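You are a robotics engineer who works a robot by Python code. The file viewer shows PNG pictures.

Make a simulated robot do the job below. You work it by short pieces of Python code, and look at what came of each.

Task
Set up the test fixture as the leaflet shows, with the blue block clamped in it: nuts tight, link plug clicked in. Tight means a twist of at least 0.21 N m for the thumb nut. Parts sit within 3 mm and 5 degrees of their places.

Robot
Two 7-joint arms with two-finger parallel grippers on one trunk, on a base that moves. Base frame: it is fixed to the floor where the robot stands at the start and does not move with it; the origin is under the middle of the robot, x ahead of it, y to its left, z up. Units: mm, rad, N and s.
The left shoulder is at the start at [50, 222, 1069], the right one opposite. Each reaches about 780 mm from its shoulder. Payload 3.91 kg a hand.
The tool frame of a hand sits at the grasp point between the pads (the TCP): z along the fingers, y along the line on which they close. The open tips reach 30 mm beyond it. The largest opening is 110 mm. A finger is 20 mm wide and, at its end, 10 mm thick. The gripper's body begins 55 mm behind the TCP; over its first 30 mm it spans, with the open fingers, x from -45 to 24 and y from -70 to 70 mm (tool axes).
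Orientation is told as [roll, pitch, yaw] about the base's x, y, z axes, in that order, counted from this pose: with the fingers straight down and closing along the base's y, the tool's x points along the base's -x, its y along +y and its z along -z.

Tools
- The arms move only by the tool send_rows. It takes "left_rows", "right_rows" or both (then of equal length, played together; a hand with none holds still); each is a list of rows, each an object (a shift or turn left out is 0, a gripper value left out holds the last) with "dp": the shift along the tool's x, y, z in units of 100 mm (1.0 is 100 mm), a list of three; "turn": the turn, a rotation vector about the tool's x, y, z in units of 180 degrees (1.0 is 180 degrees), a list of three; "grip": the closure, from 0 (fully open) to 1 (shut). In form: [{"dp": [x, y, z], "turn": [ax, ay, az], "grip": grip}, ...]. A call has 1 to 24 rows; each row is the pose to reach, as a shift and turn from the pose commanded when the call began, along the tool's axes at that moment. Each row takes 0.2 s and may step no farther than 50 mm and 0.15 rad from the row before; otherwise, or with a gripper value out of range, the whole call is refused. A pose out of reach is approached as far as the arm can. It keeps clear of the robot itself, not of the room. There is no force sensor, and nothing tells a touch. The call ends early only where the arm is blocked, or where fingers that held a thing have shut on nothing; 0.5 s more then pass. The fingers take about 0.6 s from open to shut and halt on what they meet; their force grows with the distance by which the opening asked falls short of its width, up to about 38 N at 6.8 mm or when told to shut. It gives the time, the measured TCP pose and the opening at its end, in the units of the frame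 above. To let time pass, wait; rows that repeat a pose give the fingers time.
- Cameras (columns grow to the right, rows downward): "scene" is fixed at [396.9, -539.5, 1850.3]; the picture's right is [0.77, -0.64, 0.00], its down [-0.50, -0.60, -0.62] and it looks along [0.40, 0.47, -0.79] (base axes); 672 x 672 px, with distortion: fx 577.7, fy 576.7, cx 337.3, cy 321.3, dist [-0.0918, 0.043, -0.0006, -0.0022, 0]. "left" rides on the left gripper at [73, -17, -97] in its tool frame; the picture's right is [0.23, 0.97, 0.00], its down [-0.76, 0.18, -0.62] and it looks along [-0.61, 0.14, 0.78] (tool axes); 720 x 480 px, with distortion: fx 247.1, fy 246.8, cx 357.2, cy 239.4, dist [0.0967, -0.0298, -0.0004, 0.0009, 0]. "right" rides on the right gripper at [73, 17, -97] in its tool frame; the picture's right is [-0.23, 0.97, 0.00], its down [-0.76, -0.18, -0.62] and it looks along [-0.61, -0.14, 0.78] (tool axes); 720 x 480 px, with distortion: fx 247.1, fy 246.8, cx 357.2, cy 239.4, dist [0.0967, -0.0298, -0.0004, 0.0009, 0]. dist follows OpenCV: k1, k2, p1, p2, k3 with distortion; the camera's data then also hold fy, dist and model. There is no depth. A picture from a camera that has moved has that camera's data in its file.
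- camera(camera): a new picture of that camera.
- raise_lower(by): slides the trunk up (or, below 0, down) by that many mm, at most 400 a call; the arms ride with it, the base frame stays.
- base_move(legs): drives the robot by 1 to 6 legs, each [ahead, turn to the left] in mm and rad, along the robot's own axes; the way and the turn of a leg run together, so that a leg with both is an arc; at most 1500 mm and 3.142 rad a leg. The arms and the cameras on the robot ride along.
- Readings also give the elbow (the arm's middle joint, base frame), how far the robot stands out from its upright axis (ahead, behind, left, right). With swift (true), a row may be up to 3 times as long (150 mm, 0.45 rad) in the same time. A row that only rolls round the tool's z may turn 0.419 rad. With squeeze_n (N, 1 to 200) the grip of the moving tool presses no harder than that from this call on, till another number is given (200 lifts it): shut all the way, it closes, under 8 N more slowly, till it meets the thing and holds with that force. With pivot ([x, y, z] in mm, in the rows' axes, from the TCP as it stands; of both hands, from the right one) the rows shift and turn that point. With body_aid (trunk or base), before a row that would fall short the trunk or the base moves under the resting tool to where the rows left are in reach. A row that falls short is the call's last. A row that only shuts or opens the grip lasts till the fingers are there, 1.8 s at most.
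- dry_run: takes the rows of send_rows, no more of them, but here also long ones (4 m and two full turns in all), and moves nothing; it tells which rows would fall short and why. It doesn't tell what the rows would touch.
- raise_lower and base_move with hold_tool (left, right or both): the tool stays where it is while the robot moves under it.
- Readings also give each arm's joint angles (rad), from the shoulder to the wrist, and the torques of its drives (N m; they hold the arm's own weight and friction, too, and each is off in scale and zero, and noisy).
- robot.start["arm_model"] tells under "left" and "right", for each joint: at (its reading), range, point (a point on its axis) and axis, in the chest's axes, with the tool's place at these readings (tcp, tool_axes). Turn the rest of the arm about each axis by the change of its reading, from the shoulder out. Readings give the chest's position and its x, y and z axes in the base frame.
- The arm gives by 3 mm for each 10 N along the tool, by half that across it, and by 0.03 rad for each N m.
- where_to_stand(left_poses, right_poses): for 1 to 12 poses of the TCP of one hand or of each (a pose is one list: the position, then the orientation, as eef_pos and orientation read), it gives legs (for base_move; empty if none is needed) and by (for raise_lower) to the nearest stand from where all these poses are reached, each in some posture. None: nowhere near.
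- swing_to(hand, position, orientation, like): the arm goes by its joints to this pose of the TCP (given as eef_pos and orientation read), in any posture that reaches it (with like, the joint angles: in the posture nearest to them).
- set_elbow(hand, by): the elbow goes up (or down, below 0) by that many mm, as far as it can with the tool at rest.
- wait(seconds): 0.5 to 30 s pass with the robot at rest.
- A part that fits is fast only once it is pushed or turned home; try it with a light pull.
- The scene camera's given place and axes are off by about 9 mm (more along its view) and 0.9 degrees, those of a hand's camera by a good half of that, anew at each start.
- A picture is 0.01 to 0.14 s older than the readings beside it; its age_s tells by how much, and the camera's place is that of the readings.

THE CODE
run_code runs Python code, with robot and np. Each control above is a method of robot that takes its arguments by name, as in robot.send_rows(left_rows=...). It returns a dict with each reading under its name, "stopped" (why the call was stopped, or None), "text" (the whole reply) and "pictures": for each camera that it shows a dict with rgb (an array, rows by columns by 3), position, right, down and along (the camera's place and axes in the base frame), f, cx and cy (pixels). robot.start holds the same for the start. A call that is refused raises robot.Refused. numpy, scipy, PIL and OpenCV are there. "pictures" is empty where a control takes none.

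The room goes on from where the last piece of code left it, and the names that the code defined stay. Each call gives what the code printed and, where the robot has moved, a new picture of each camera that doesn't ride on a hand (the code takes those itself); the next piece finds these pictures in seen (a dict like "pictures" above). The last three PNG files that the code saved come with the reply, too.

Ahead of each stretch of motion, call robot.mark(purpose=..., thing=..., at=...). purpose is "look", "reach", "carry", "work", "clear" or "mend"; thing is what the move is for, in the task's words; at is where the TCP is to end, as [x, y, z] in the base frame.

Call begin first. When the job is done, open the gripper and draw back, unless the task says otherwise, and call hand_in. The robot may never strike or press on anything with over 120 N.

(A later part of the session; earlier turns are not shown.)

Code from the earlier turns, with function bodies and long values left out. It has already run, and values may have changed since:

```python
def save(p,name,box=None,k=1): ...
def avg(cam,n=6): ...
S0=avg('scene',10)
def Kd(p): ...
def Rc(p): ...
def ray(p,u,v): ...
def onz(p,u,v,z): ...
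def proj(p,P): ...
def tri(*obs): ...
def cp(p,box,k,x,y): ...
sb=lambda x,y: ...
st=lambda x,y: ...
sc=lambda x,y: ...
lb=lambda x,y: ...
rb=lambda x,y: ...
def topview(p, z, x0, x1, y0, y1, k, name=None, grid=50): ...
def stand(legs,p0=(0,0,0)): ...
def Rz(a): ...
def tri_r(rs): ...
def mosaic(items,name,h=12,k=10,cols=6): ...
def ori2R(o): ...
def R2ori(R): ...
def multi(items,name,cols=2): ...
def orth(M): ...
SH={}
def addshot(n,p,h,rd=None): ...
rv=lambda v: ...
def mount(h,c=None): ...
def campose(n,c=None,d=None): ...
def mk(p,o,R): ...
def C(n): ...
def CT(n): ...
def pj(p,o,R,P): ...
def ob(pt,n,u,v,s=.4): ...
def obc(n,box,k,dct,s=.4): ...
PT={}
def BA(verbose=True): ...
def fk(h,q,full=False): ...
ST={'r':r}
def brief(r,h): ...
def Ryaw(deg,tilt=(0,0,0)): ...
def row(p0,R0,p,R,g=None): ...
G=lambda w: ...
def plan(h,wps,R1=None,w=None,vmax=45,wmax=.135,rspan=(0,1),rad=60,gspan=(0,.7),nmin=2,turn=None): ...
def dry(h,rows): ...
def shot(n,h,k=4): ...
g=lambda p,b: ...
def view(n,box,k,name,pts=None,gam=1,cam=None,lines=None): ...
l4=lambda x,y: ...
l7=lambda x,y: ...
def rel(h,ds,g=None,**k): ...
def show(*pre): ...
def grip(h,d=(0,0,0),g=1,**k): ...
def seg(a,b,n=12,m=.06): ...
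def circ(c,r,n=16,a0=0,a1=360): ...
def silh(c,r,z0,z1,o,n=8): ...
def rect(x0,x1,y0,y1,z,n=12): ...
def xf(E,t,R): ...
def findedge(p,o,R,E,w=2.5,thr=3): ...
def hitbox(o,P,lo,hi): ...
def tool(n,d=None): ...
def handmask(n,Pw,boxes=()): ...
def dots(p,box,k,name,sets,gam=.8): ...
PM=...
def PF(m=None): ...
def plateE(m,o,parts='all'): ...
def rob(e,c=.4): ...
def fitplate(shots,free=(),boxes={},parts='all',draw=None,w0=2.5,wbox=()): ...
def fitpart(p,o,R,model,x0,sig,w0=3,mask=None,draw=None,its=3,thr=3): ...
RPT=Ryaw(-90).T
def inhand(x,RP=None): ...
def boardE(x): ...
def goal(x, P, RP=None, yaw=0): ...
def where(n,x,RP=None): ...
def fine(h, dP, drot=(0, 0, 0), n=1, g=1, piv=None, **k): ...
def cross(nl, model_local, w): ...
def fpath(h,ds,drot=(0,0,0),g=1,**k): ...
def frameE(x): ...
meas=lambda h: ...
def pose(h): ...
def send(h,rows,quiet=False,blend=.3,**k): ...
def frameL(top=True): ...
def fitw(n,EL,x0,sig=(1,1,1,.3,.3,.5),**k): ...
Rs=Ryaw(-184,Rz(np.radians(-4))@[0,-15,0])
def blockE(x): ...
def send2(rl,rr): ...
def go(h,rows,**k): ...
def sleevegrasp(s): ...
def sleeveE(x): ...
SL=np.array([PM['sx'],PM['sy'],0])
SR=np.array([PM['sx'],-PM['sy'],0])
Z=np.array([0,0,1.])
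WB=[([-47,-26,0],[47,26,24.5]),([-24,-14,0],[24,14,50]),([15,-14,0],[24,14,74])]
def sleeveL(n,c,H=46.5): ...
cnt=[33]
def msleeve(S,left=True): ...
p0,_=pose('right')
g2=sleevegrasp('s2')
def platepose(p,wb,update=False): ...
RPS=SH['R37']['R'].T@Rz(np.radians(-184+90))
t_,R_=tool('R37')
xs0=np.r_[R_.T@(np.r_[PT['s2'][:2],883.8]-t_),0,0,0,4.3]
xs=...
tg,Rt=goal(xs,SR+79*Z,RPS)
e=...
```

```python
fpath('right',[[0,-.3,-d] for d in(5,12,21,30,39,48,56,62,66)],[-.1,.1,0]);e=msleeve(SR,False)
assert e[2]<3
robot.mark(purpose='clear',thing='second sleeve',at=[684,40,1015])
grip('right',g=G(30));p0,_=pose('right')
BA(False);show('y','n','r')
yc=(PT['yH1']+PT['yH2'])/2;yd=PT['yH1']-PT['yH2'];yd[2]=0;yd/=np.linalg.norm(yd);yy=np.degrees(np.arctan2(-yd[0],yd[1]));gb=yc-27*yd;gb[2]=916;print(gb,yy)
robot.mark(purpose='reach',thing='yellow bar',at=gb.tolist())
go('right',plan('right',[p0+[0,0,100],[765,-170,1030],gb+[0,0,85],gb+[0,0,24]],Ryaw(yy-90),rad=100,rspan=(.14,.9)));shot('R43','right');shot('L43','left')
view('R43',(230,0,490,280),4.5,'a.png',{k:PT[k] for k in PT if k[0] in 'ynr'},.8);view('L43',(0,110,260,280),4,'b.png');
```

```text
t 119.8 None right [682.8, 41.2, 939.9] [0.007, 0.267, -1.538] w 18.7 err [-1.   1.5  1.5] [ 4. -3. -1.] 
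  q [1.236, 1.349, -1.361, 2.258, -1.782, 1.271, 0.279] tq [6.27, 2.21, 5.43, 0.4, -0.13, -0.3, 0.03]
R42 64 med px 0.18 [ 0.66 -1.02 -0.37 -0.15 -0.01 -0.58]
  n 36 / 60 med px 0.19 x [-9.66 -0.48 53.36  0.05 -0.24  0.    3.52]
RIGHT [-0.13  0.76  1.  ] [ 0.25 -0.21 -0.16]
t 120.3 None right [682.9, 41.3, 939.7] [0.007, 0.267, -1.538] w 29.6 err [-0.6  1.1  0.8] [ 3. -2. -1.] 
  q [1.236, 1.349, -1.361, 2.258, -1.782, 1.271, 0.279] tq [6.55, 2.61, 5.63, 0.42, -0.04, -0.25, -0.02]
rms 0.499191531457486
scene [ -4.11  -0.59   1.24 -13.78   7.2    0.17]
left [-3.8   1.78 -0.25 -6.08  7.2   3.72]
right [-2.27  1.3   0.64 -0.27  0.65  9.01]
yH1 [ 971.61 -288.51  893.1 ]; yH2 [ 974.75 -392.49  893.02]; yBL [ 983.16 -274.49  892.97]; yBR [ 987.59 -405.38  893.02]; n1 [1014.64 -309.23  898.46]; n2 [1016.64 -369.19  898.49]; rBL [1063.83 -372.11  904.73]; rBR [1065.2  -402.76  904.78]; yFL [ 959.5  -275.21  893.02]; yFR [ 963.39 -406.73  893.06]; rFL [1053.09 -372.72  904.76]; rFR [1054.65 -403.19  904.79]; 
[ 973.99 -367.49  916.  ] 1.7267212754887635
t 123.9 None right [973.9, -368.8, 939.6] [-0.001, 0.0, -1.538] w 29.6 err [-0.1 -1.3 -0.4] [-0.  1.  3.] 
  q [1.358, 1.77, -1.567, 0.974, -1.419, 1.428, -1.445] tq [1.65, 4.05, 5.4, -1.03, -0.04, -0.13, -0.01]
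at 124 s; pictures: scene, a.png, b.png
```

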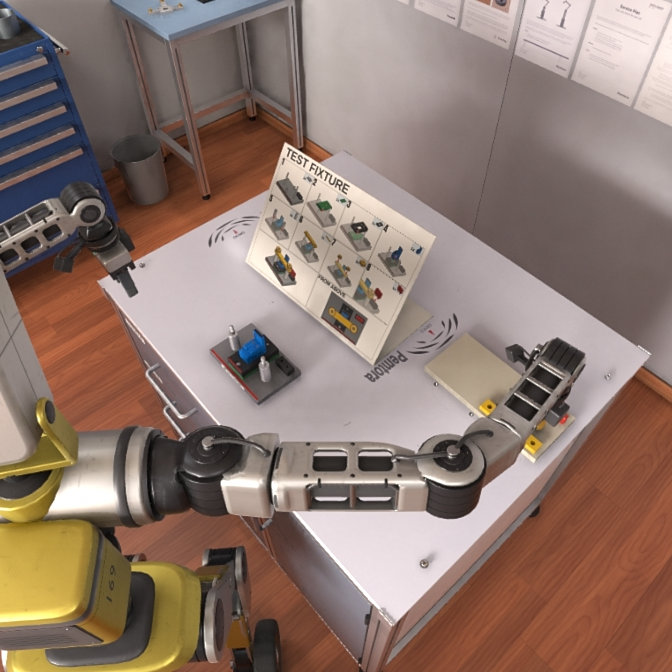

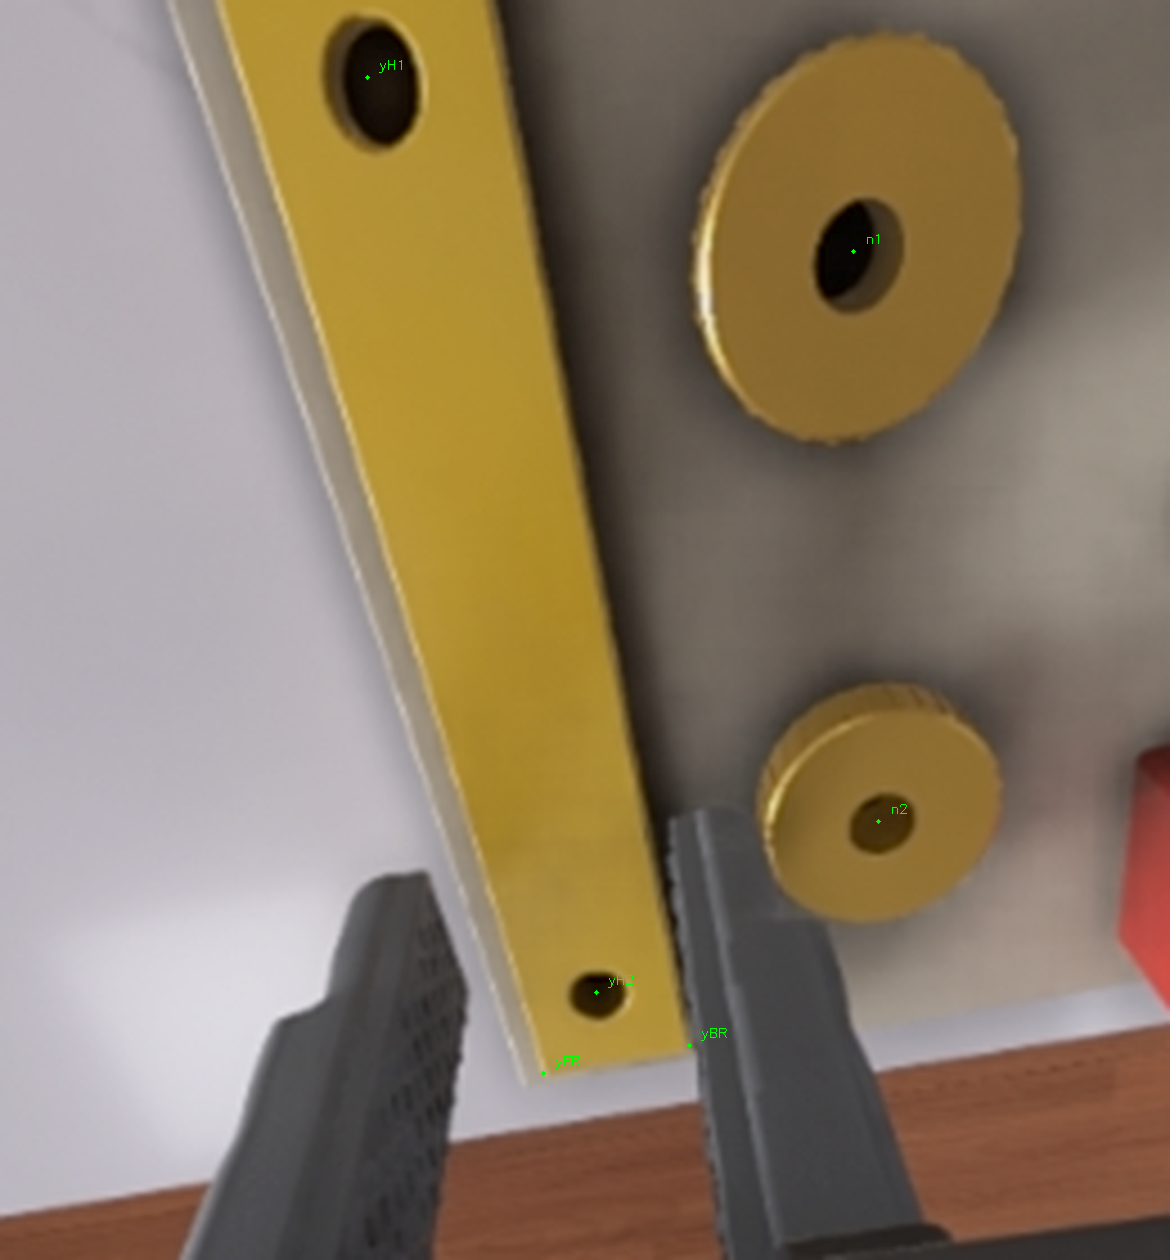

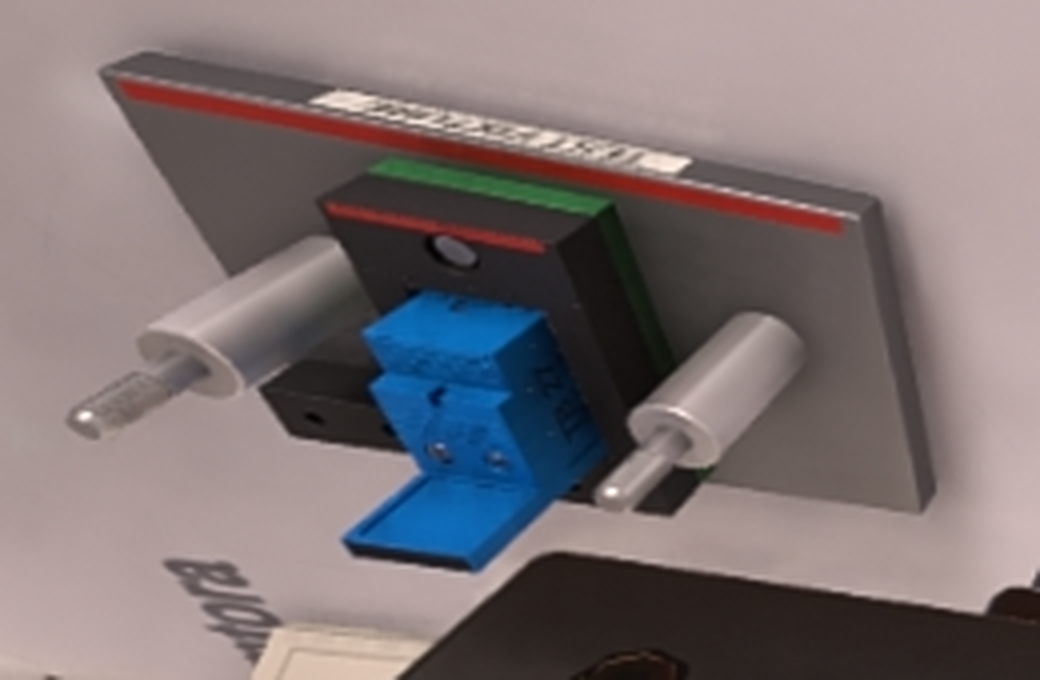

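```python
obc('R43',(230,0),4.5,dict(yH1=(374,84),yH2=(600,995),n1=(859,256),n2=(883,823),yFR=(543,1078),yBR=(692,1049)))
go('right',plan('right',[gb+[.3,0,-.7]],Ryaw(yy-90),vmax=10))
grip('right');shot('R44','right')
robot.mark(purpose='carry',thing='yellow bar',at=[683.6,69,964])
rel('right',[[0,0,2],[0,0,8],[0,0,20]],g=1);shot('R45','right')
def barE(x):
    W=x[7];E=np.vstack([seg([-W,-12,0],[-W,58,0],24),seg([W,-12,0],[W,58,0],24),circ([0,52.1,0],x[6],30),circ([0,-52.1,0],x[6],20),seg([-6,-66,0],[8,-66,0],8)])
    return xf(E,*inhand(x))
t_,R_=tool('R44');xy0=np.r_[R_.T@(yc-t_),0,0,0,4.4,11.9];xy0[1]=-.3;print(xy0)
for n in('R44','R45'): xy=fitpart(SH[n]['p'],*mount('right'),barE,xy0,[1,1,1,.3,1,.5,1,.3],w0=4,its=4,draw=((260,0,440,260),5,n+'.png'))
```

```text
t 125.0 None right [974.6, -366.4, 916.2] [0.001, 0.0, -1.538] w 29.7 err [0.3 1.1 0.9] [ 0. -1.  3.] 
  q [1.332, 1.751, -1.648, 0.963, -1.354, 1.342, -1.452] tq [1.68, 4.06, 4.76, -1.22, 0.14, -0.06, -0.03]
t 125.6 None right [974.5, -366.3, 916.4] [0.001, 0.0, -1.538] w 23.2 err [0.1 0.9 0.8] [ 0. -1.  2.] 
  q [1.332, 1.751, -1.648, 0.963, -1.354, 1.342, -1.452] tq [2.14, 4.24, 4.72, -1.3, 0.06, -0.01, 0.04]
t 126.6 None right [974.5, -367.8, 935.1] [0.001, 0.0, -1.538] w 23.2 err [ 0.1 -0.9 -0.7] [ 0. -0.  1.] 
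  q [1.335, 1.766, -1.571, 0.974, -1.403, 1.407, -1.443] tq [1.98, 4.57, 5.57, -1.24, 0.04, 0.03, -0.02]
[26.51 -0.3  22.81  0.    0.    0.    4.4  11.9 ]
  n 85 / 106 med px 0.15 x [25.83 -0.32 22.24 -0.02  0.3  -0.    4.51 11.9 ]
  n 98 / 106 med px 0.24 x [25.93 -0.21 22.85 -0.07 -0.42 -0.22  4.64 11.64]
at 127 s; pictures: scene, R44.png, R45.png
```

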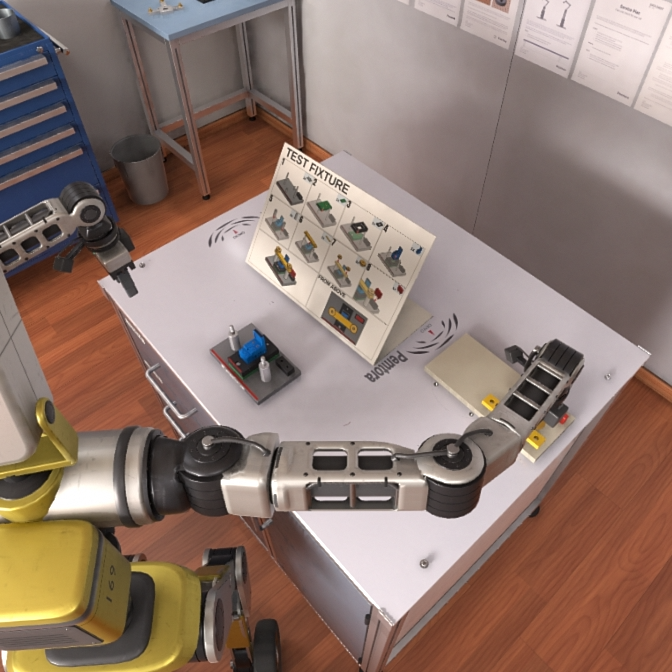

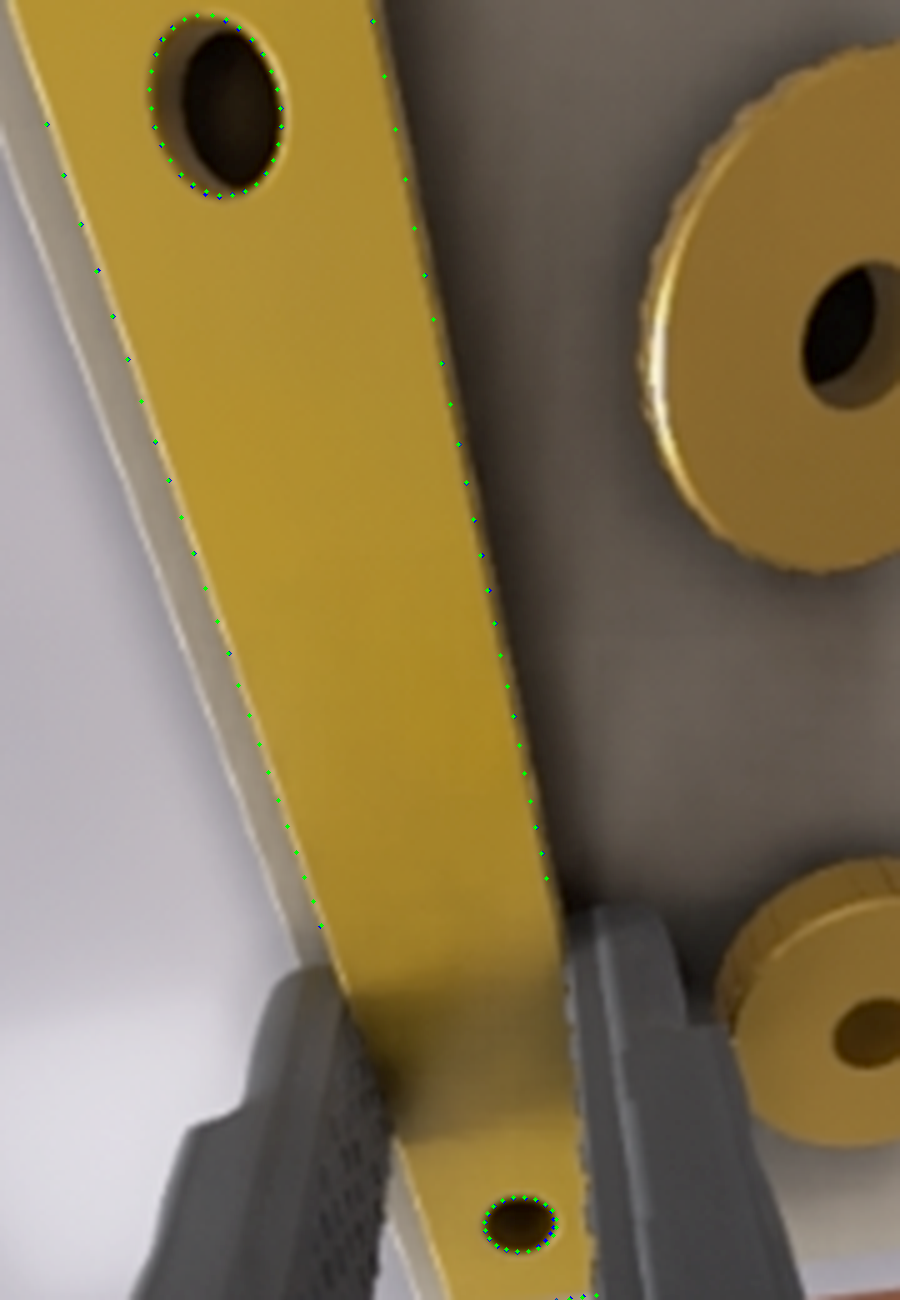

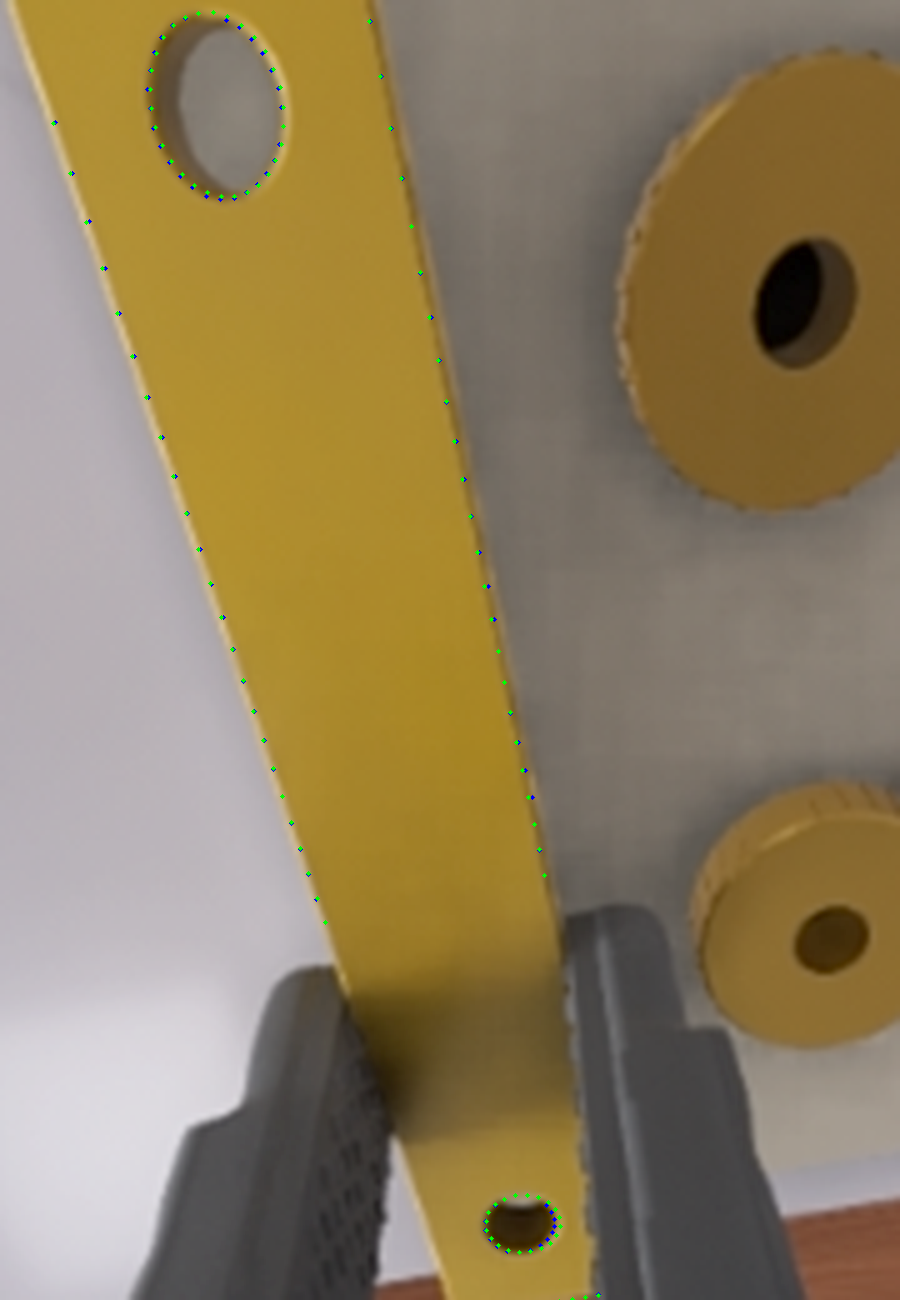

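```python
xy=np.array([25.88,-.28,22.6,-.03,0,-.08,4.55,11.8]);SM=(SL+SR)/2
tg,Rt=goal(xy,SM+89*Z);tg[0]-=1.5;print(tg)
p0,_=pose('right')
go('right',plan('right',[p0+[-15,5,75],[765,-180,1035],[tg[0],tg[1],1030],tg],Rt,w=0,gspan=(0,1),rad=100,rspan=(0,.9),vmax=40))
YB=([-41,-13,22],[93,13,34]);WB+=[([-17,43,0],[1,61,47]),([-17,-61,0],[1,-43,47])]
barL=np.vstack([seg([-12,-10,-10],[-12,66,-10],20),seg([-12,66,-10],[12,66,-10],8),seg([12,25,0],[12,66,0],10),circ([0,52.1,0],4.55,12),seg([12,66,-10],[12,66,0],4)])
def mbar():
    n='R%d'%cnt[0];nl='L%d'%cnt[0];cnt[0]+=1;shot(n,'right');shot(nl,'left')
    fitplate([n],boxes={n:[YB]},wbox=WB,draw=(n,(230,0,470,270),4.5,'a.png'));x=fitpart(SH[n]['p'],*mount('right'),barE,xy,[1,1,1,.3,1,.5,1,.3],w0=3,its=4);w=where(n,xy);print('RIGHT',w[0]-SM,w[1])
    fitplate([nl],wbox=WB);x=fitw(nl,barL,np.r_[w[0],w[1]],(1,1,.3,.1,.1,.2),w0=2,draw=((0,130,230,300),5,'b.png'));print('LEFT',x[:3]-SM,x[3:])
    return w[0]-SM,w[1]
cnt[0]=46;e,er=mbar()
```

```text
[682.26  70.14 996.23]
t 130.4 None right [681.9, 69.3, 995.7] [-0.001, -0.001, -1.538] w 23.2 err [-0.4 -0.8 -0.5] [-1.  0.  3.] 
  q [1.396, 1.049, -1.272, 2.033, -1.583, 1.742, 0.332] tq [8.97, 1.6, 6.11, 0.24, -0.05, -0.17, -0.08]
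R46 52 med px 0.12 [ 1.1   0.63 -0.47  0.23 -0.61 -0.07]
  n 82 / 106 med px 0.16 x [26.12 -0.02 22.02 -0.04  0.31  0.2   4.49 12.24]
RIGHT [-0.16  0.46 87.82] [-0.04  0.    0.18]
L46 97 med px 0.17 [-0.45 -0.53  0.2  -0.64  0.11 -0.92]
  n 32 / 54 med px 0.14 x [-7.67  0.24 87.87 -0.03 -0.    0.15]
LEFT [ 0.35  0.24 87.87] [-0.03 -0.    0.15]
at 130 s; pictures: scene, a.png, b.png
```

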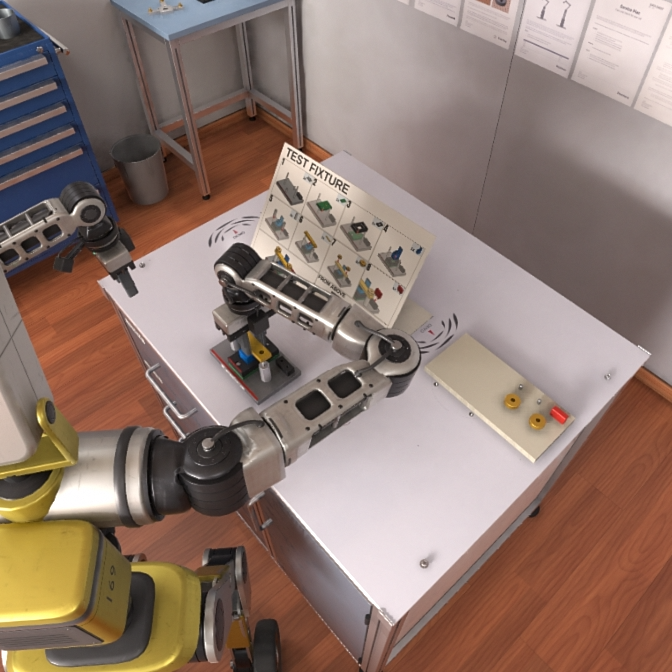

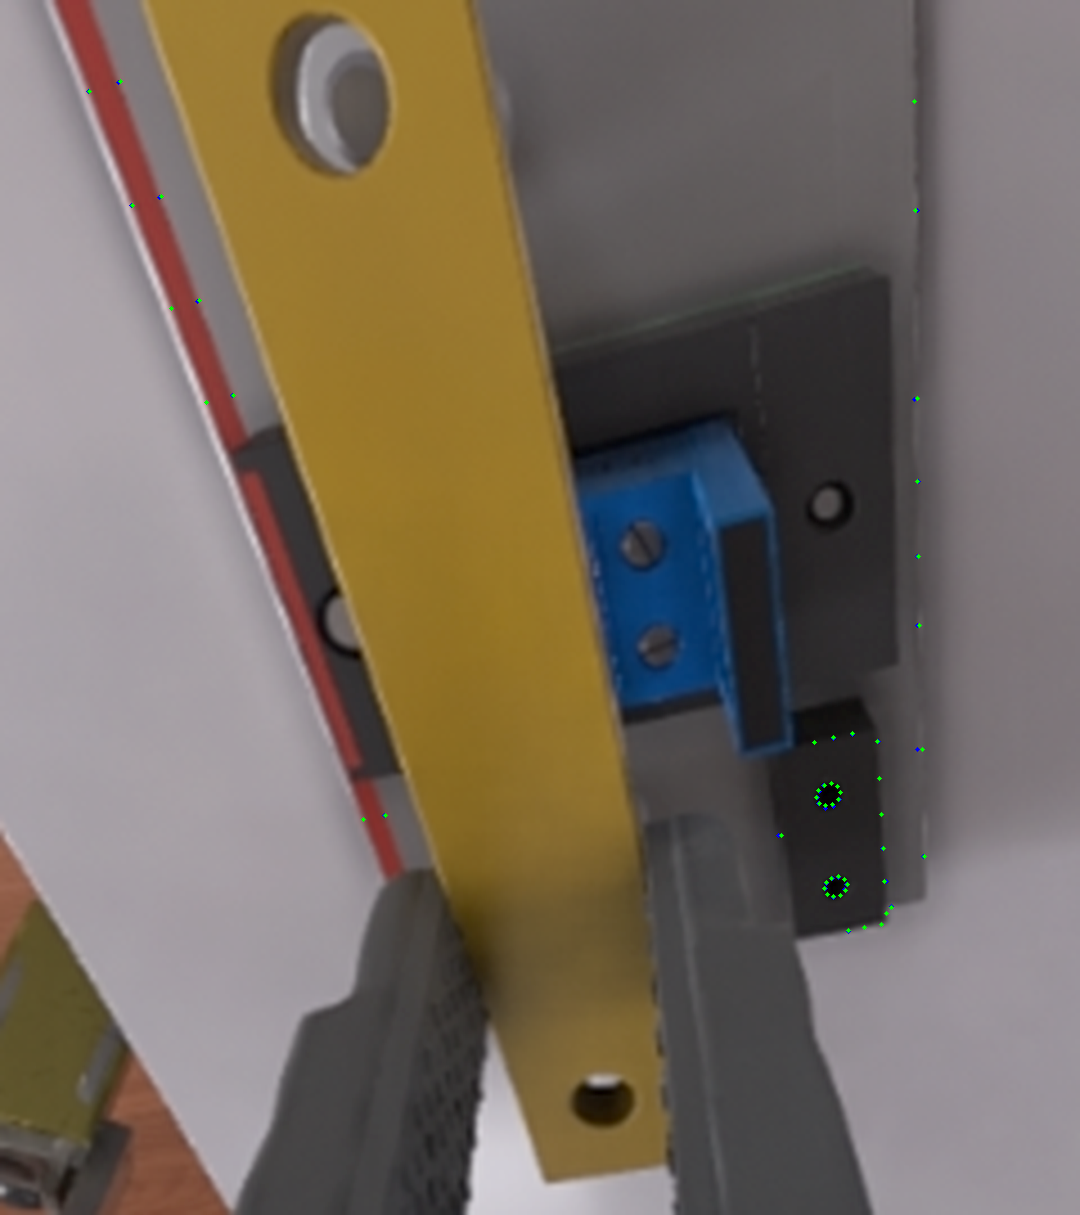

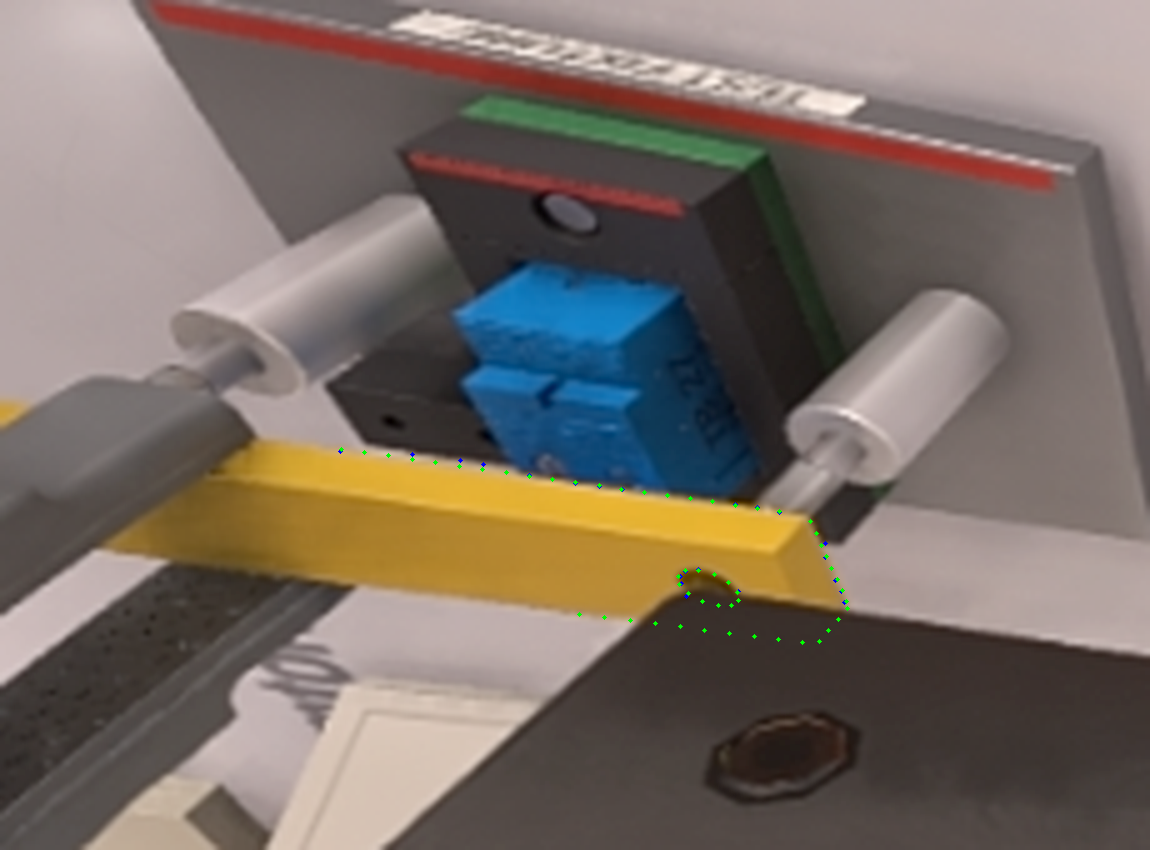

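```python
fpath('right',[[0,-.2,-d] for d in(3,5.5,7.5,9.5,11.5)]);e,er=mbar()
```

```text
t 131.8 None right [682.7, 71.0, 984.4] [0.001, -0.001, -1.538] w 23.2 err [ 0.5  1.3 -0.2] [-1. -2.  2.] 
  q [1.374, 1.052, -1.283, 2.037, -1.606, 1.719, 0.328] tq [9.27, 1.67, 6.12, 0.51, -0.03, -0.18, -0.03]
R47 50 med px 0.14 [ 0.64  0.26 -0.44  0.09 -0.37 -0.33]
  n 93 / 106 med px 0.21 x [26.02  0.03 22.05 -0.07  0.34  0.03  4.64 12.25]
RIGHT [-0.21  0.72 77.2 ] [-0.06 -0.05  0.21]
L47 76 med px 0.22 [-0.41 -0.51  0.21 -0.75  0.1  -0.91]
  n 53 / 54 med px 0.15 x [-7.79  0.24 77.24 -0.06 -0.06  0.21]
LEFT [ 0.24  0.24 77.24] [-0.06 -0.06  0.21]
at 132 s; pictures: scene, a.png, b.png
```

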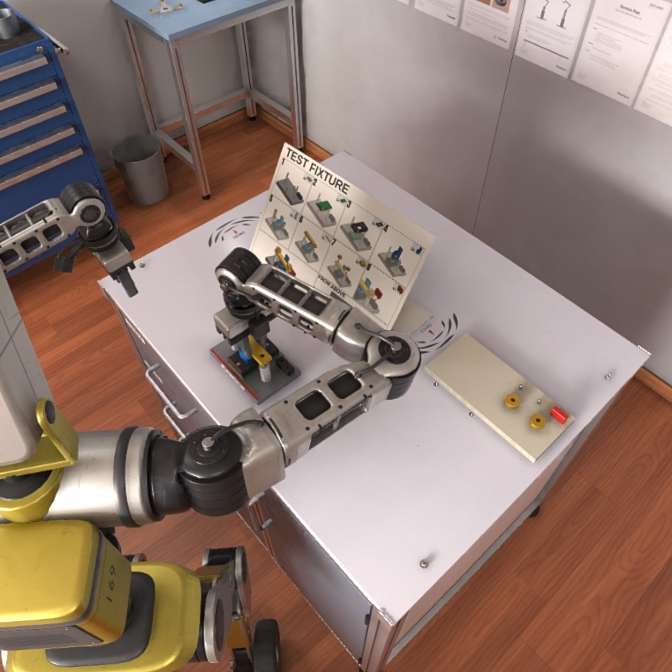

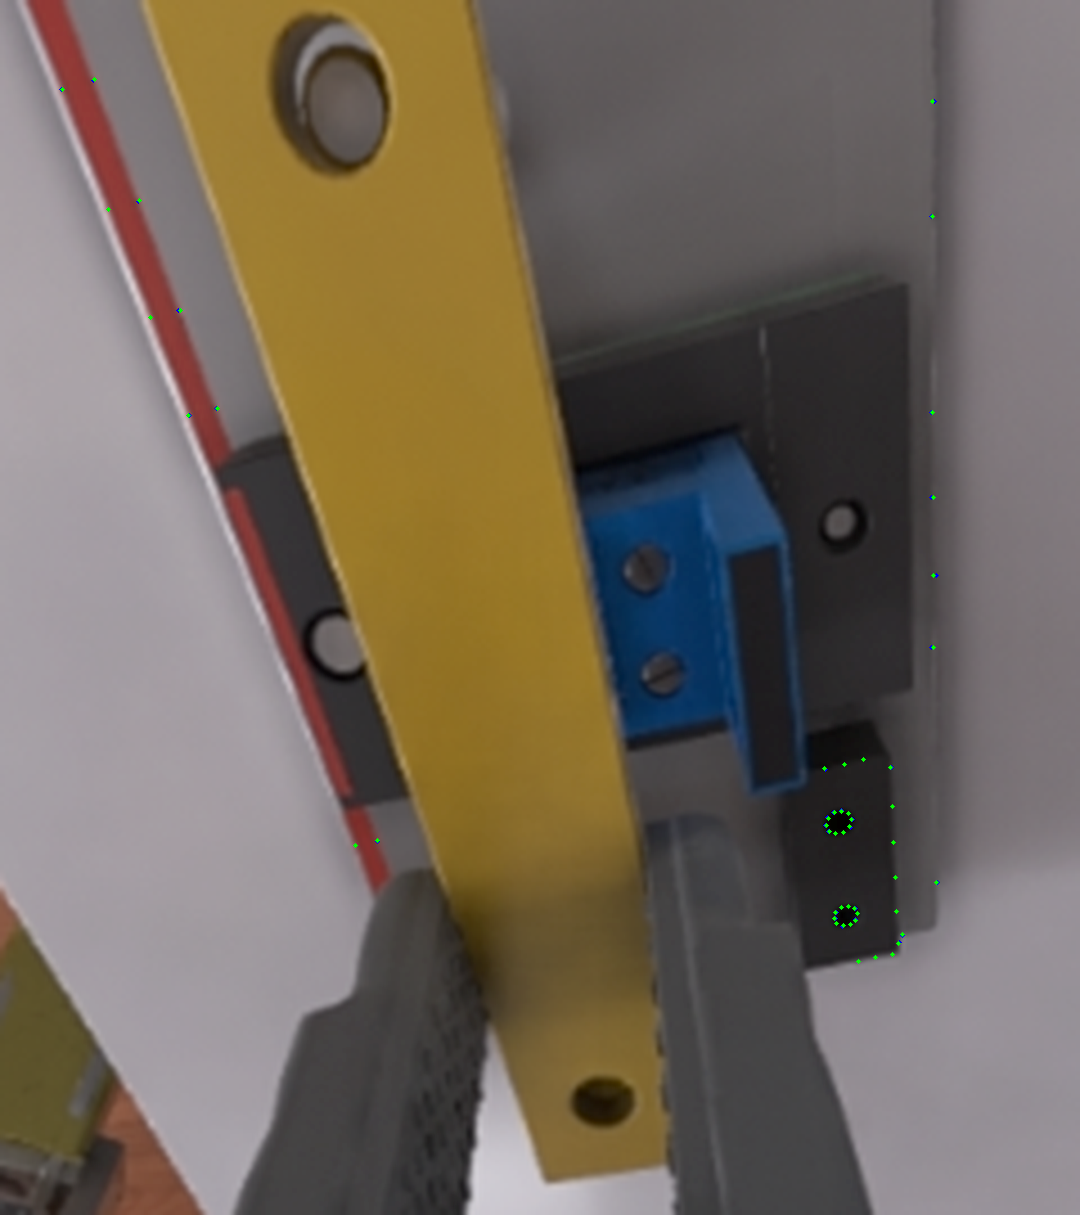

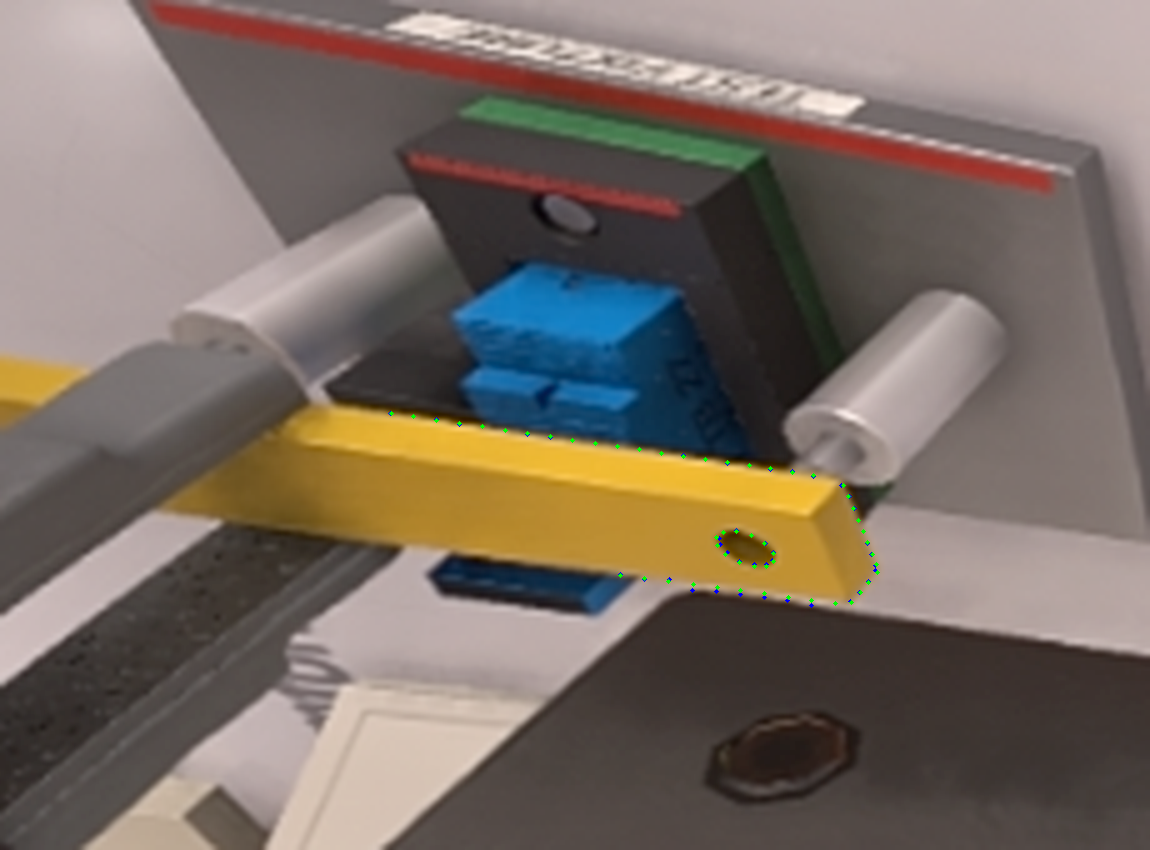

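```python
fpath('right',[[0,-.3,-d] for d in(4,9,14,18,20.3)],[0,0,-.1]);e,er=mbar()
assert e[2]<60
robot.mark(purpose='clear',thing='yellow bar',at=[683,70,1015])
grip('right',g=G(31));p0,_=pose('right')
BA(False);show('n')
gn=np.r_[PT['n1'][:2],917.5];Rn=Ryaw(-15)
robot.mark(purpose='reach',thing='first thumb nut',at=gn.tolist())
go('right',plan('right',[p0+[0,0,75],[765,-170,1030],gn+[-10,0,80],gn+[0,0,24]],Rn,w=42,gspan=(.25,1),rad=100,rspan=(.12,.95)));shot('R49','right');shot('L49','left')
view('R49',(230,80,490,280),4.5,'a.png',{k:PT[k] for k in PT if k[0] in 'nr'},.8,lines=[circ(PT['n1'],r_,41,0,359.9)[:,:3] for r_ in(15,4)]);view('L49',(0,110,260,280),5,'b.png');
```

```text
t 133.2 None right [683.6, 70.2, 964.5] [0.001, -0.001, -1.538] w 23.2 err [1.3 0.4 0.3] [-0. -1.  3.] 
  q [1.332, 1.056, -1.304, 2.039, -1.649, 1.676, 0.325] tq [9.1, 1.82, 6.14, 0.29, -0.06, -0.2, -0.09]
R48 86 med px 0.16 [ 0.04  0.31 -0.4  -0.26  0.63 -0.43]
  n 81 / 106 med px 0.24 x [25.57 -0.15 22.47 -0.02  0.41  0.04  4.11 12.16]
RIGHT [-0.39  0.54 56.63] [-0.07 -0.01  0.15]
L48 66 med px 0.23 [-0.41 -0.55  0.14 -0.76  0.16 -0.74]
  n 45 / 54 med px 0.13 x [-7.91 -0.11 56.69 -0.07 -0.01  0.17]
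LEFT [ 0.12 -0.11 56.69] [-0.07 -0.01  0.17]
t 133.8 None right [682.1, 72.0, 965.2] [-0.001, 0.0, -1.546] w 31.1 err [-0.6  2.1  0.9] [ 1.  1. -6.] 
  q [1.33, 1.052, -1.304, 2.037, -1.649, 1.676, 0.333] tq [9.36, 1.17, 6.1, 0.55, -0.07, 0.02, 0.01]
rms 0.5009727675666987
scene [ -4.17  -0.58   1.42 -13.73   7.14   0.21]
left [-3.78  1.77 -0.27 -6.01  7.17  3.74]
right [-2.23  1.27  0.62 -0.3   0.52  8.97]
n1 [1014.74 -309.26  898.46]; n2 [1016.75 -369.17  898.46]; 
t 137.5 None right [1015.5, -310.7, 939.9] [-0.003, 0.003, -0.269] w 42.2 err [ 0.8 -1.4 -1.6] [-2.  4. -7.] 
  q [1.251, 1.531, -1.372, 0.733, -1.491, 1.485, -2.712] tq [4.47, 5.85, 4.36, -0.68, -0.08, -0.15, 0.01]
at 137 s; pictures: scene, a.png, b.png
```

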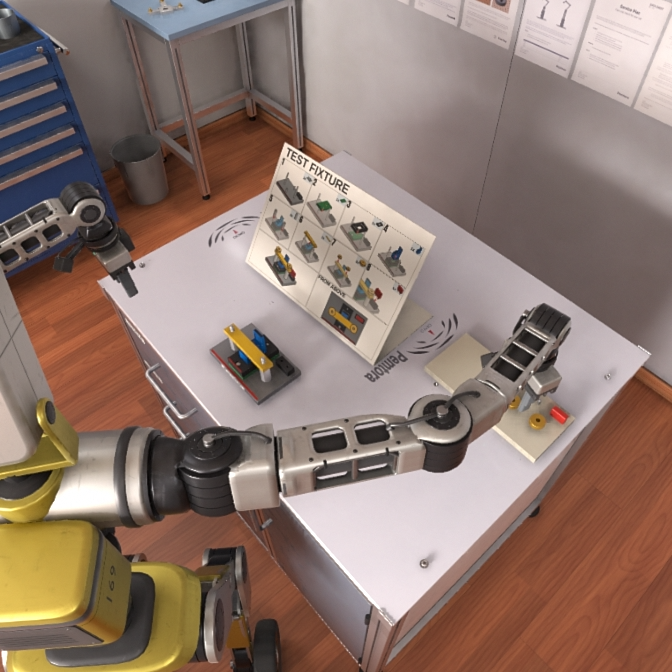

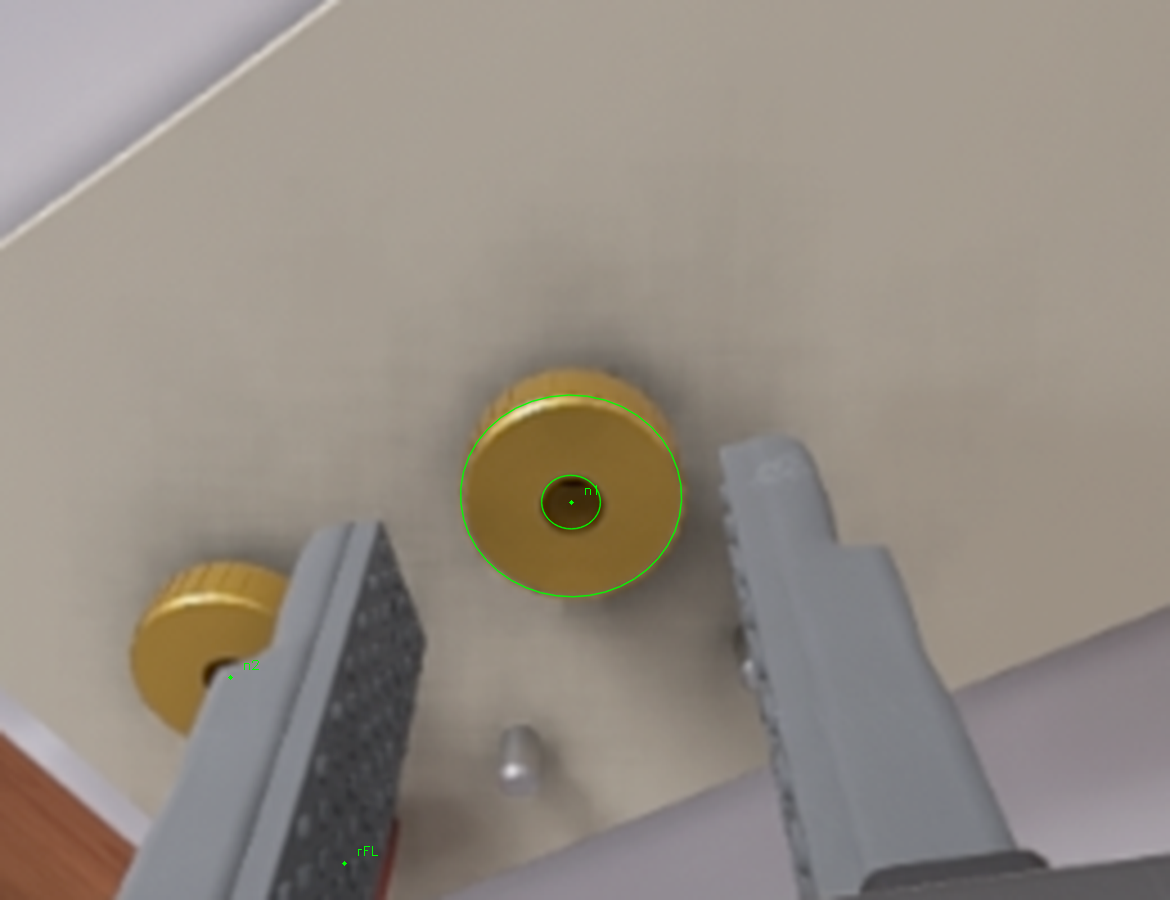

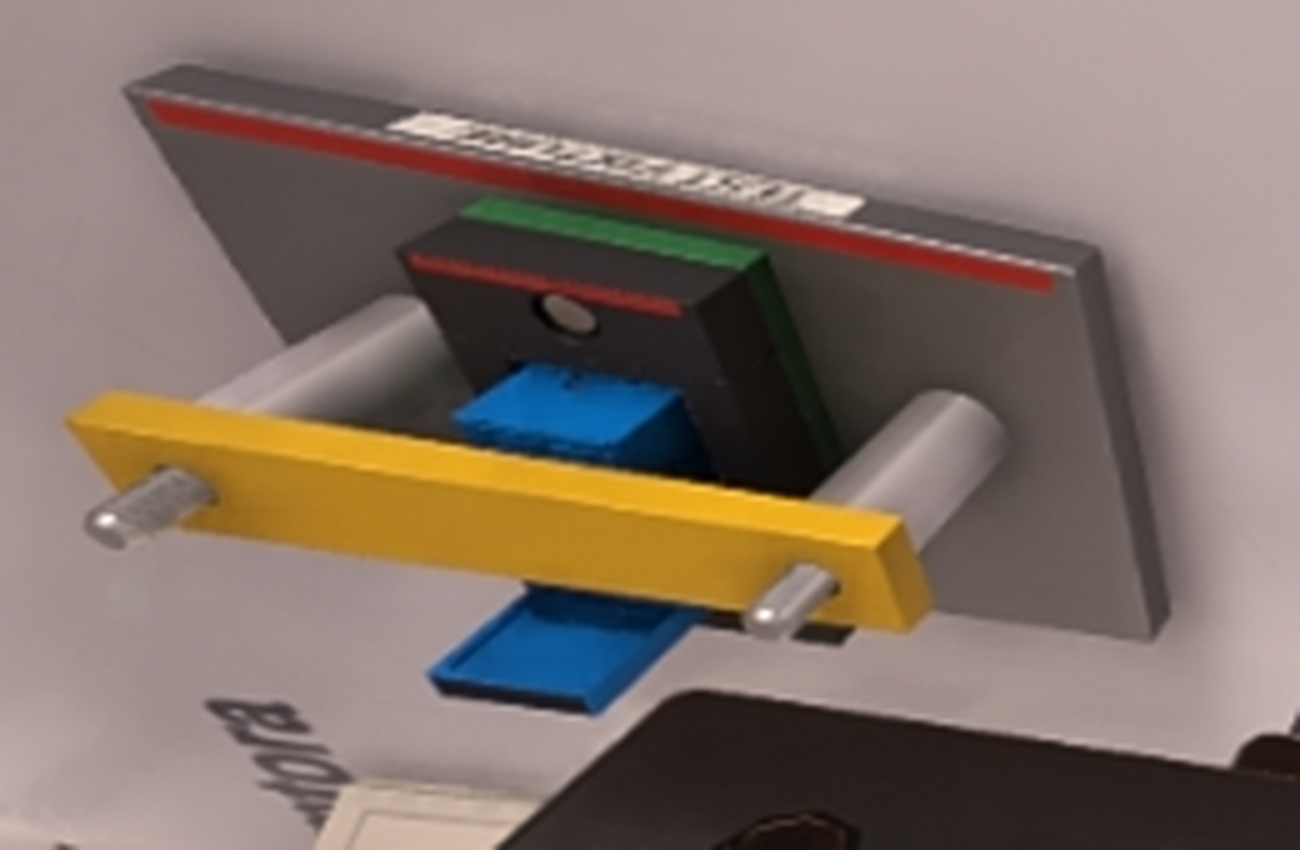

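```python
go('right',plan('right',[gn+[0,.5,.3]],Rn,vmax=10))
grip('right');shot('R50','right')
robot.mark(purpose='carry',thing='first thumb nut',at=[681,148,990])
rel('right',[[0,0,3],[0,0,11],[0,0,25]],g=1);shot('R51','right')
RPN=RPT.copy()
def nutE(x):
    a,A=inhand(x,RPN);ol=A.T@(mount('right')[0]-a);an=np.degrees(np.arctan2(ol[1],ol[0]))
    E=np.vstack([circ([0,0,0],x[6],24),circ([0,0,-.7],x[7],14,an+140,an+230),circ([0,0,-x[8]],x[7],14,an-30,an+55)])
    return xf(E,a,A)
def nutfit0(n0,n1,name):
    t_,R_=tool(n0);zt=R_.T@Z;tilt=np.degrees(np.cross([0,0,-1.],zt))
    x0=np.r_[R_.T@(PT[name]-t_),tilt,4.,15.2,10];print(x0);x0[1]=-.25
    for n in(n0,n1): x=fitpart(SH[n]['p'],*mount('right'),nutE,x0,[1,1,.3,.1,.1,.01,1,.5,1],w0=3,its=4,draw=((310,160,410,260),7,n+'.png'))
    return x
xn=nutfit0('R50','R51','n1')
tg,Rt=goal(xn,SL+(71.3+7+15)*Z,RPN,yaw=175);print(tg,np.degrees(R2ori(Rt)))
p0,_=pose('right');rows=plan('right',[p0+[-15,5,75],[775,-170,1035],[tg[0]-1.5,tg[1],1030],tg+[-1.5,0,0]],Rt,w=0,gspan=(0,1),rad=100,rspan=(0,.9));dry('right',rows)
```

```text
t 138.5 None right [1015.7, -309.4, 917.4] [-0.001, 0.002, -0.262] w 42.2 err [ 1.  -0.6 -0.4] [-0.  2. -0.] 
  q [1.19, 1.517, -1.405, 0.726, -1.422, 1.415, -2.721] tq [4.12, 6.24, 3.76, -1.19, 0.07, 0.0, -0.02]
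t 139.5 None right [1015.7, -309.3, 917.4] [0.0, 0.002, -0.262] w 28.4 err [ 0.7 -0.3 -0.3] [ 1.  1. -0.] 
  q [1.189, 1.517, -1.405, 0.726, -1.422, 1.415, -2.721] tq [4.1, 6.74, 4.0, -1.18, 0.03, 0.01, 0.0]
t 140.6 None right [1014.2, -309.7, 943.8] [-0.001, 0.002, -0.264] w 28.4 err [-1.  -0.6  1.2] [-1.  1. -2.] 
  q [1.244, 1.539, -1.353, 0.752, -1.499, 1.492, -2.707] tq [4.74, 5.05, 4.85, -0.98, 0.02, 0.06, -0.06]
[ 0.6  -1.06 18.65 -0.03 -0.1  -0.    4.   15.2  10.  ]
  n 52 / 52 med px 0.06 x [-0.21 -0.2  18.61 -0.03 -0.1   0.    4.26 15.05  9.59]
  n 50 / 52 med px 0.07 x [-0.22 -0.19 18.61 -0.03 -0.1  -0.    4.29 15.01  9.54]
[680.84 147.98 996.54] [-0.03  0.1  86.8 ]
17 every row is in reach
at 141 s; pictures: scene, R50.png, R51.png
```

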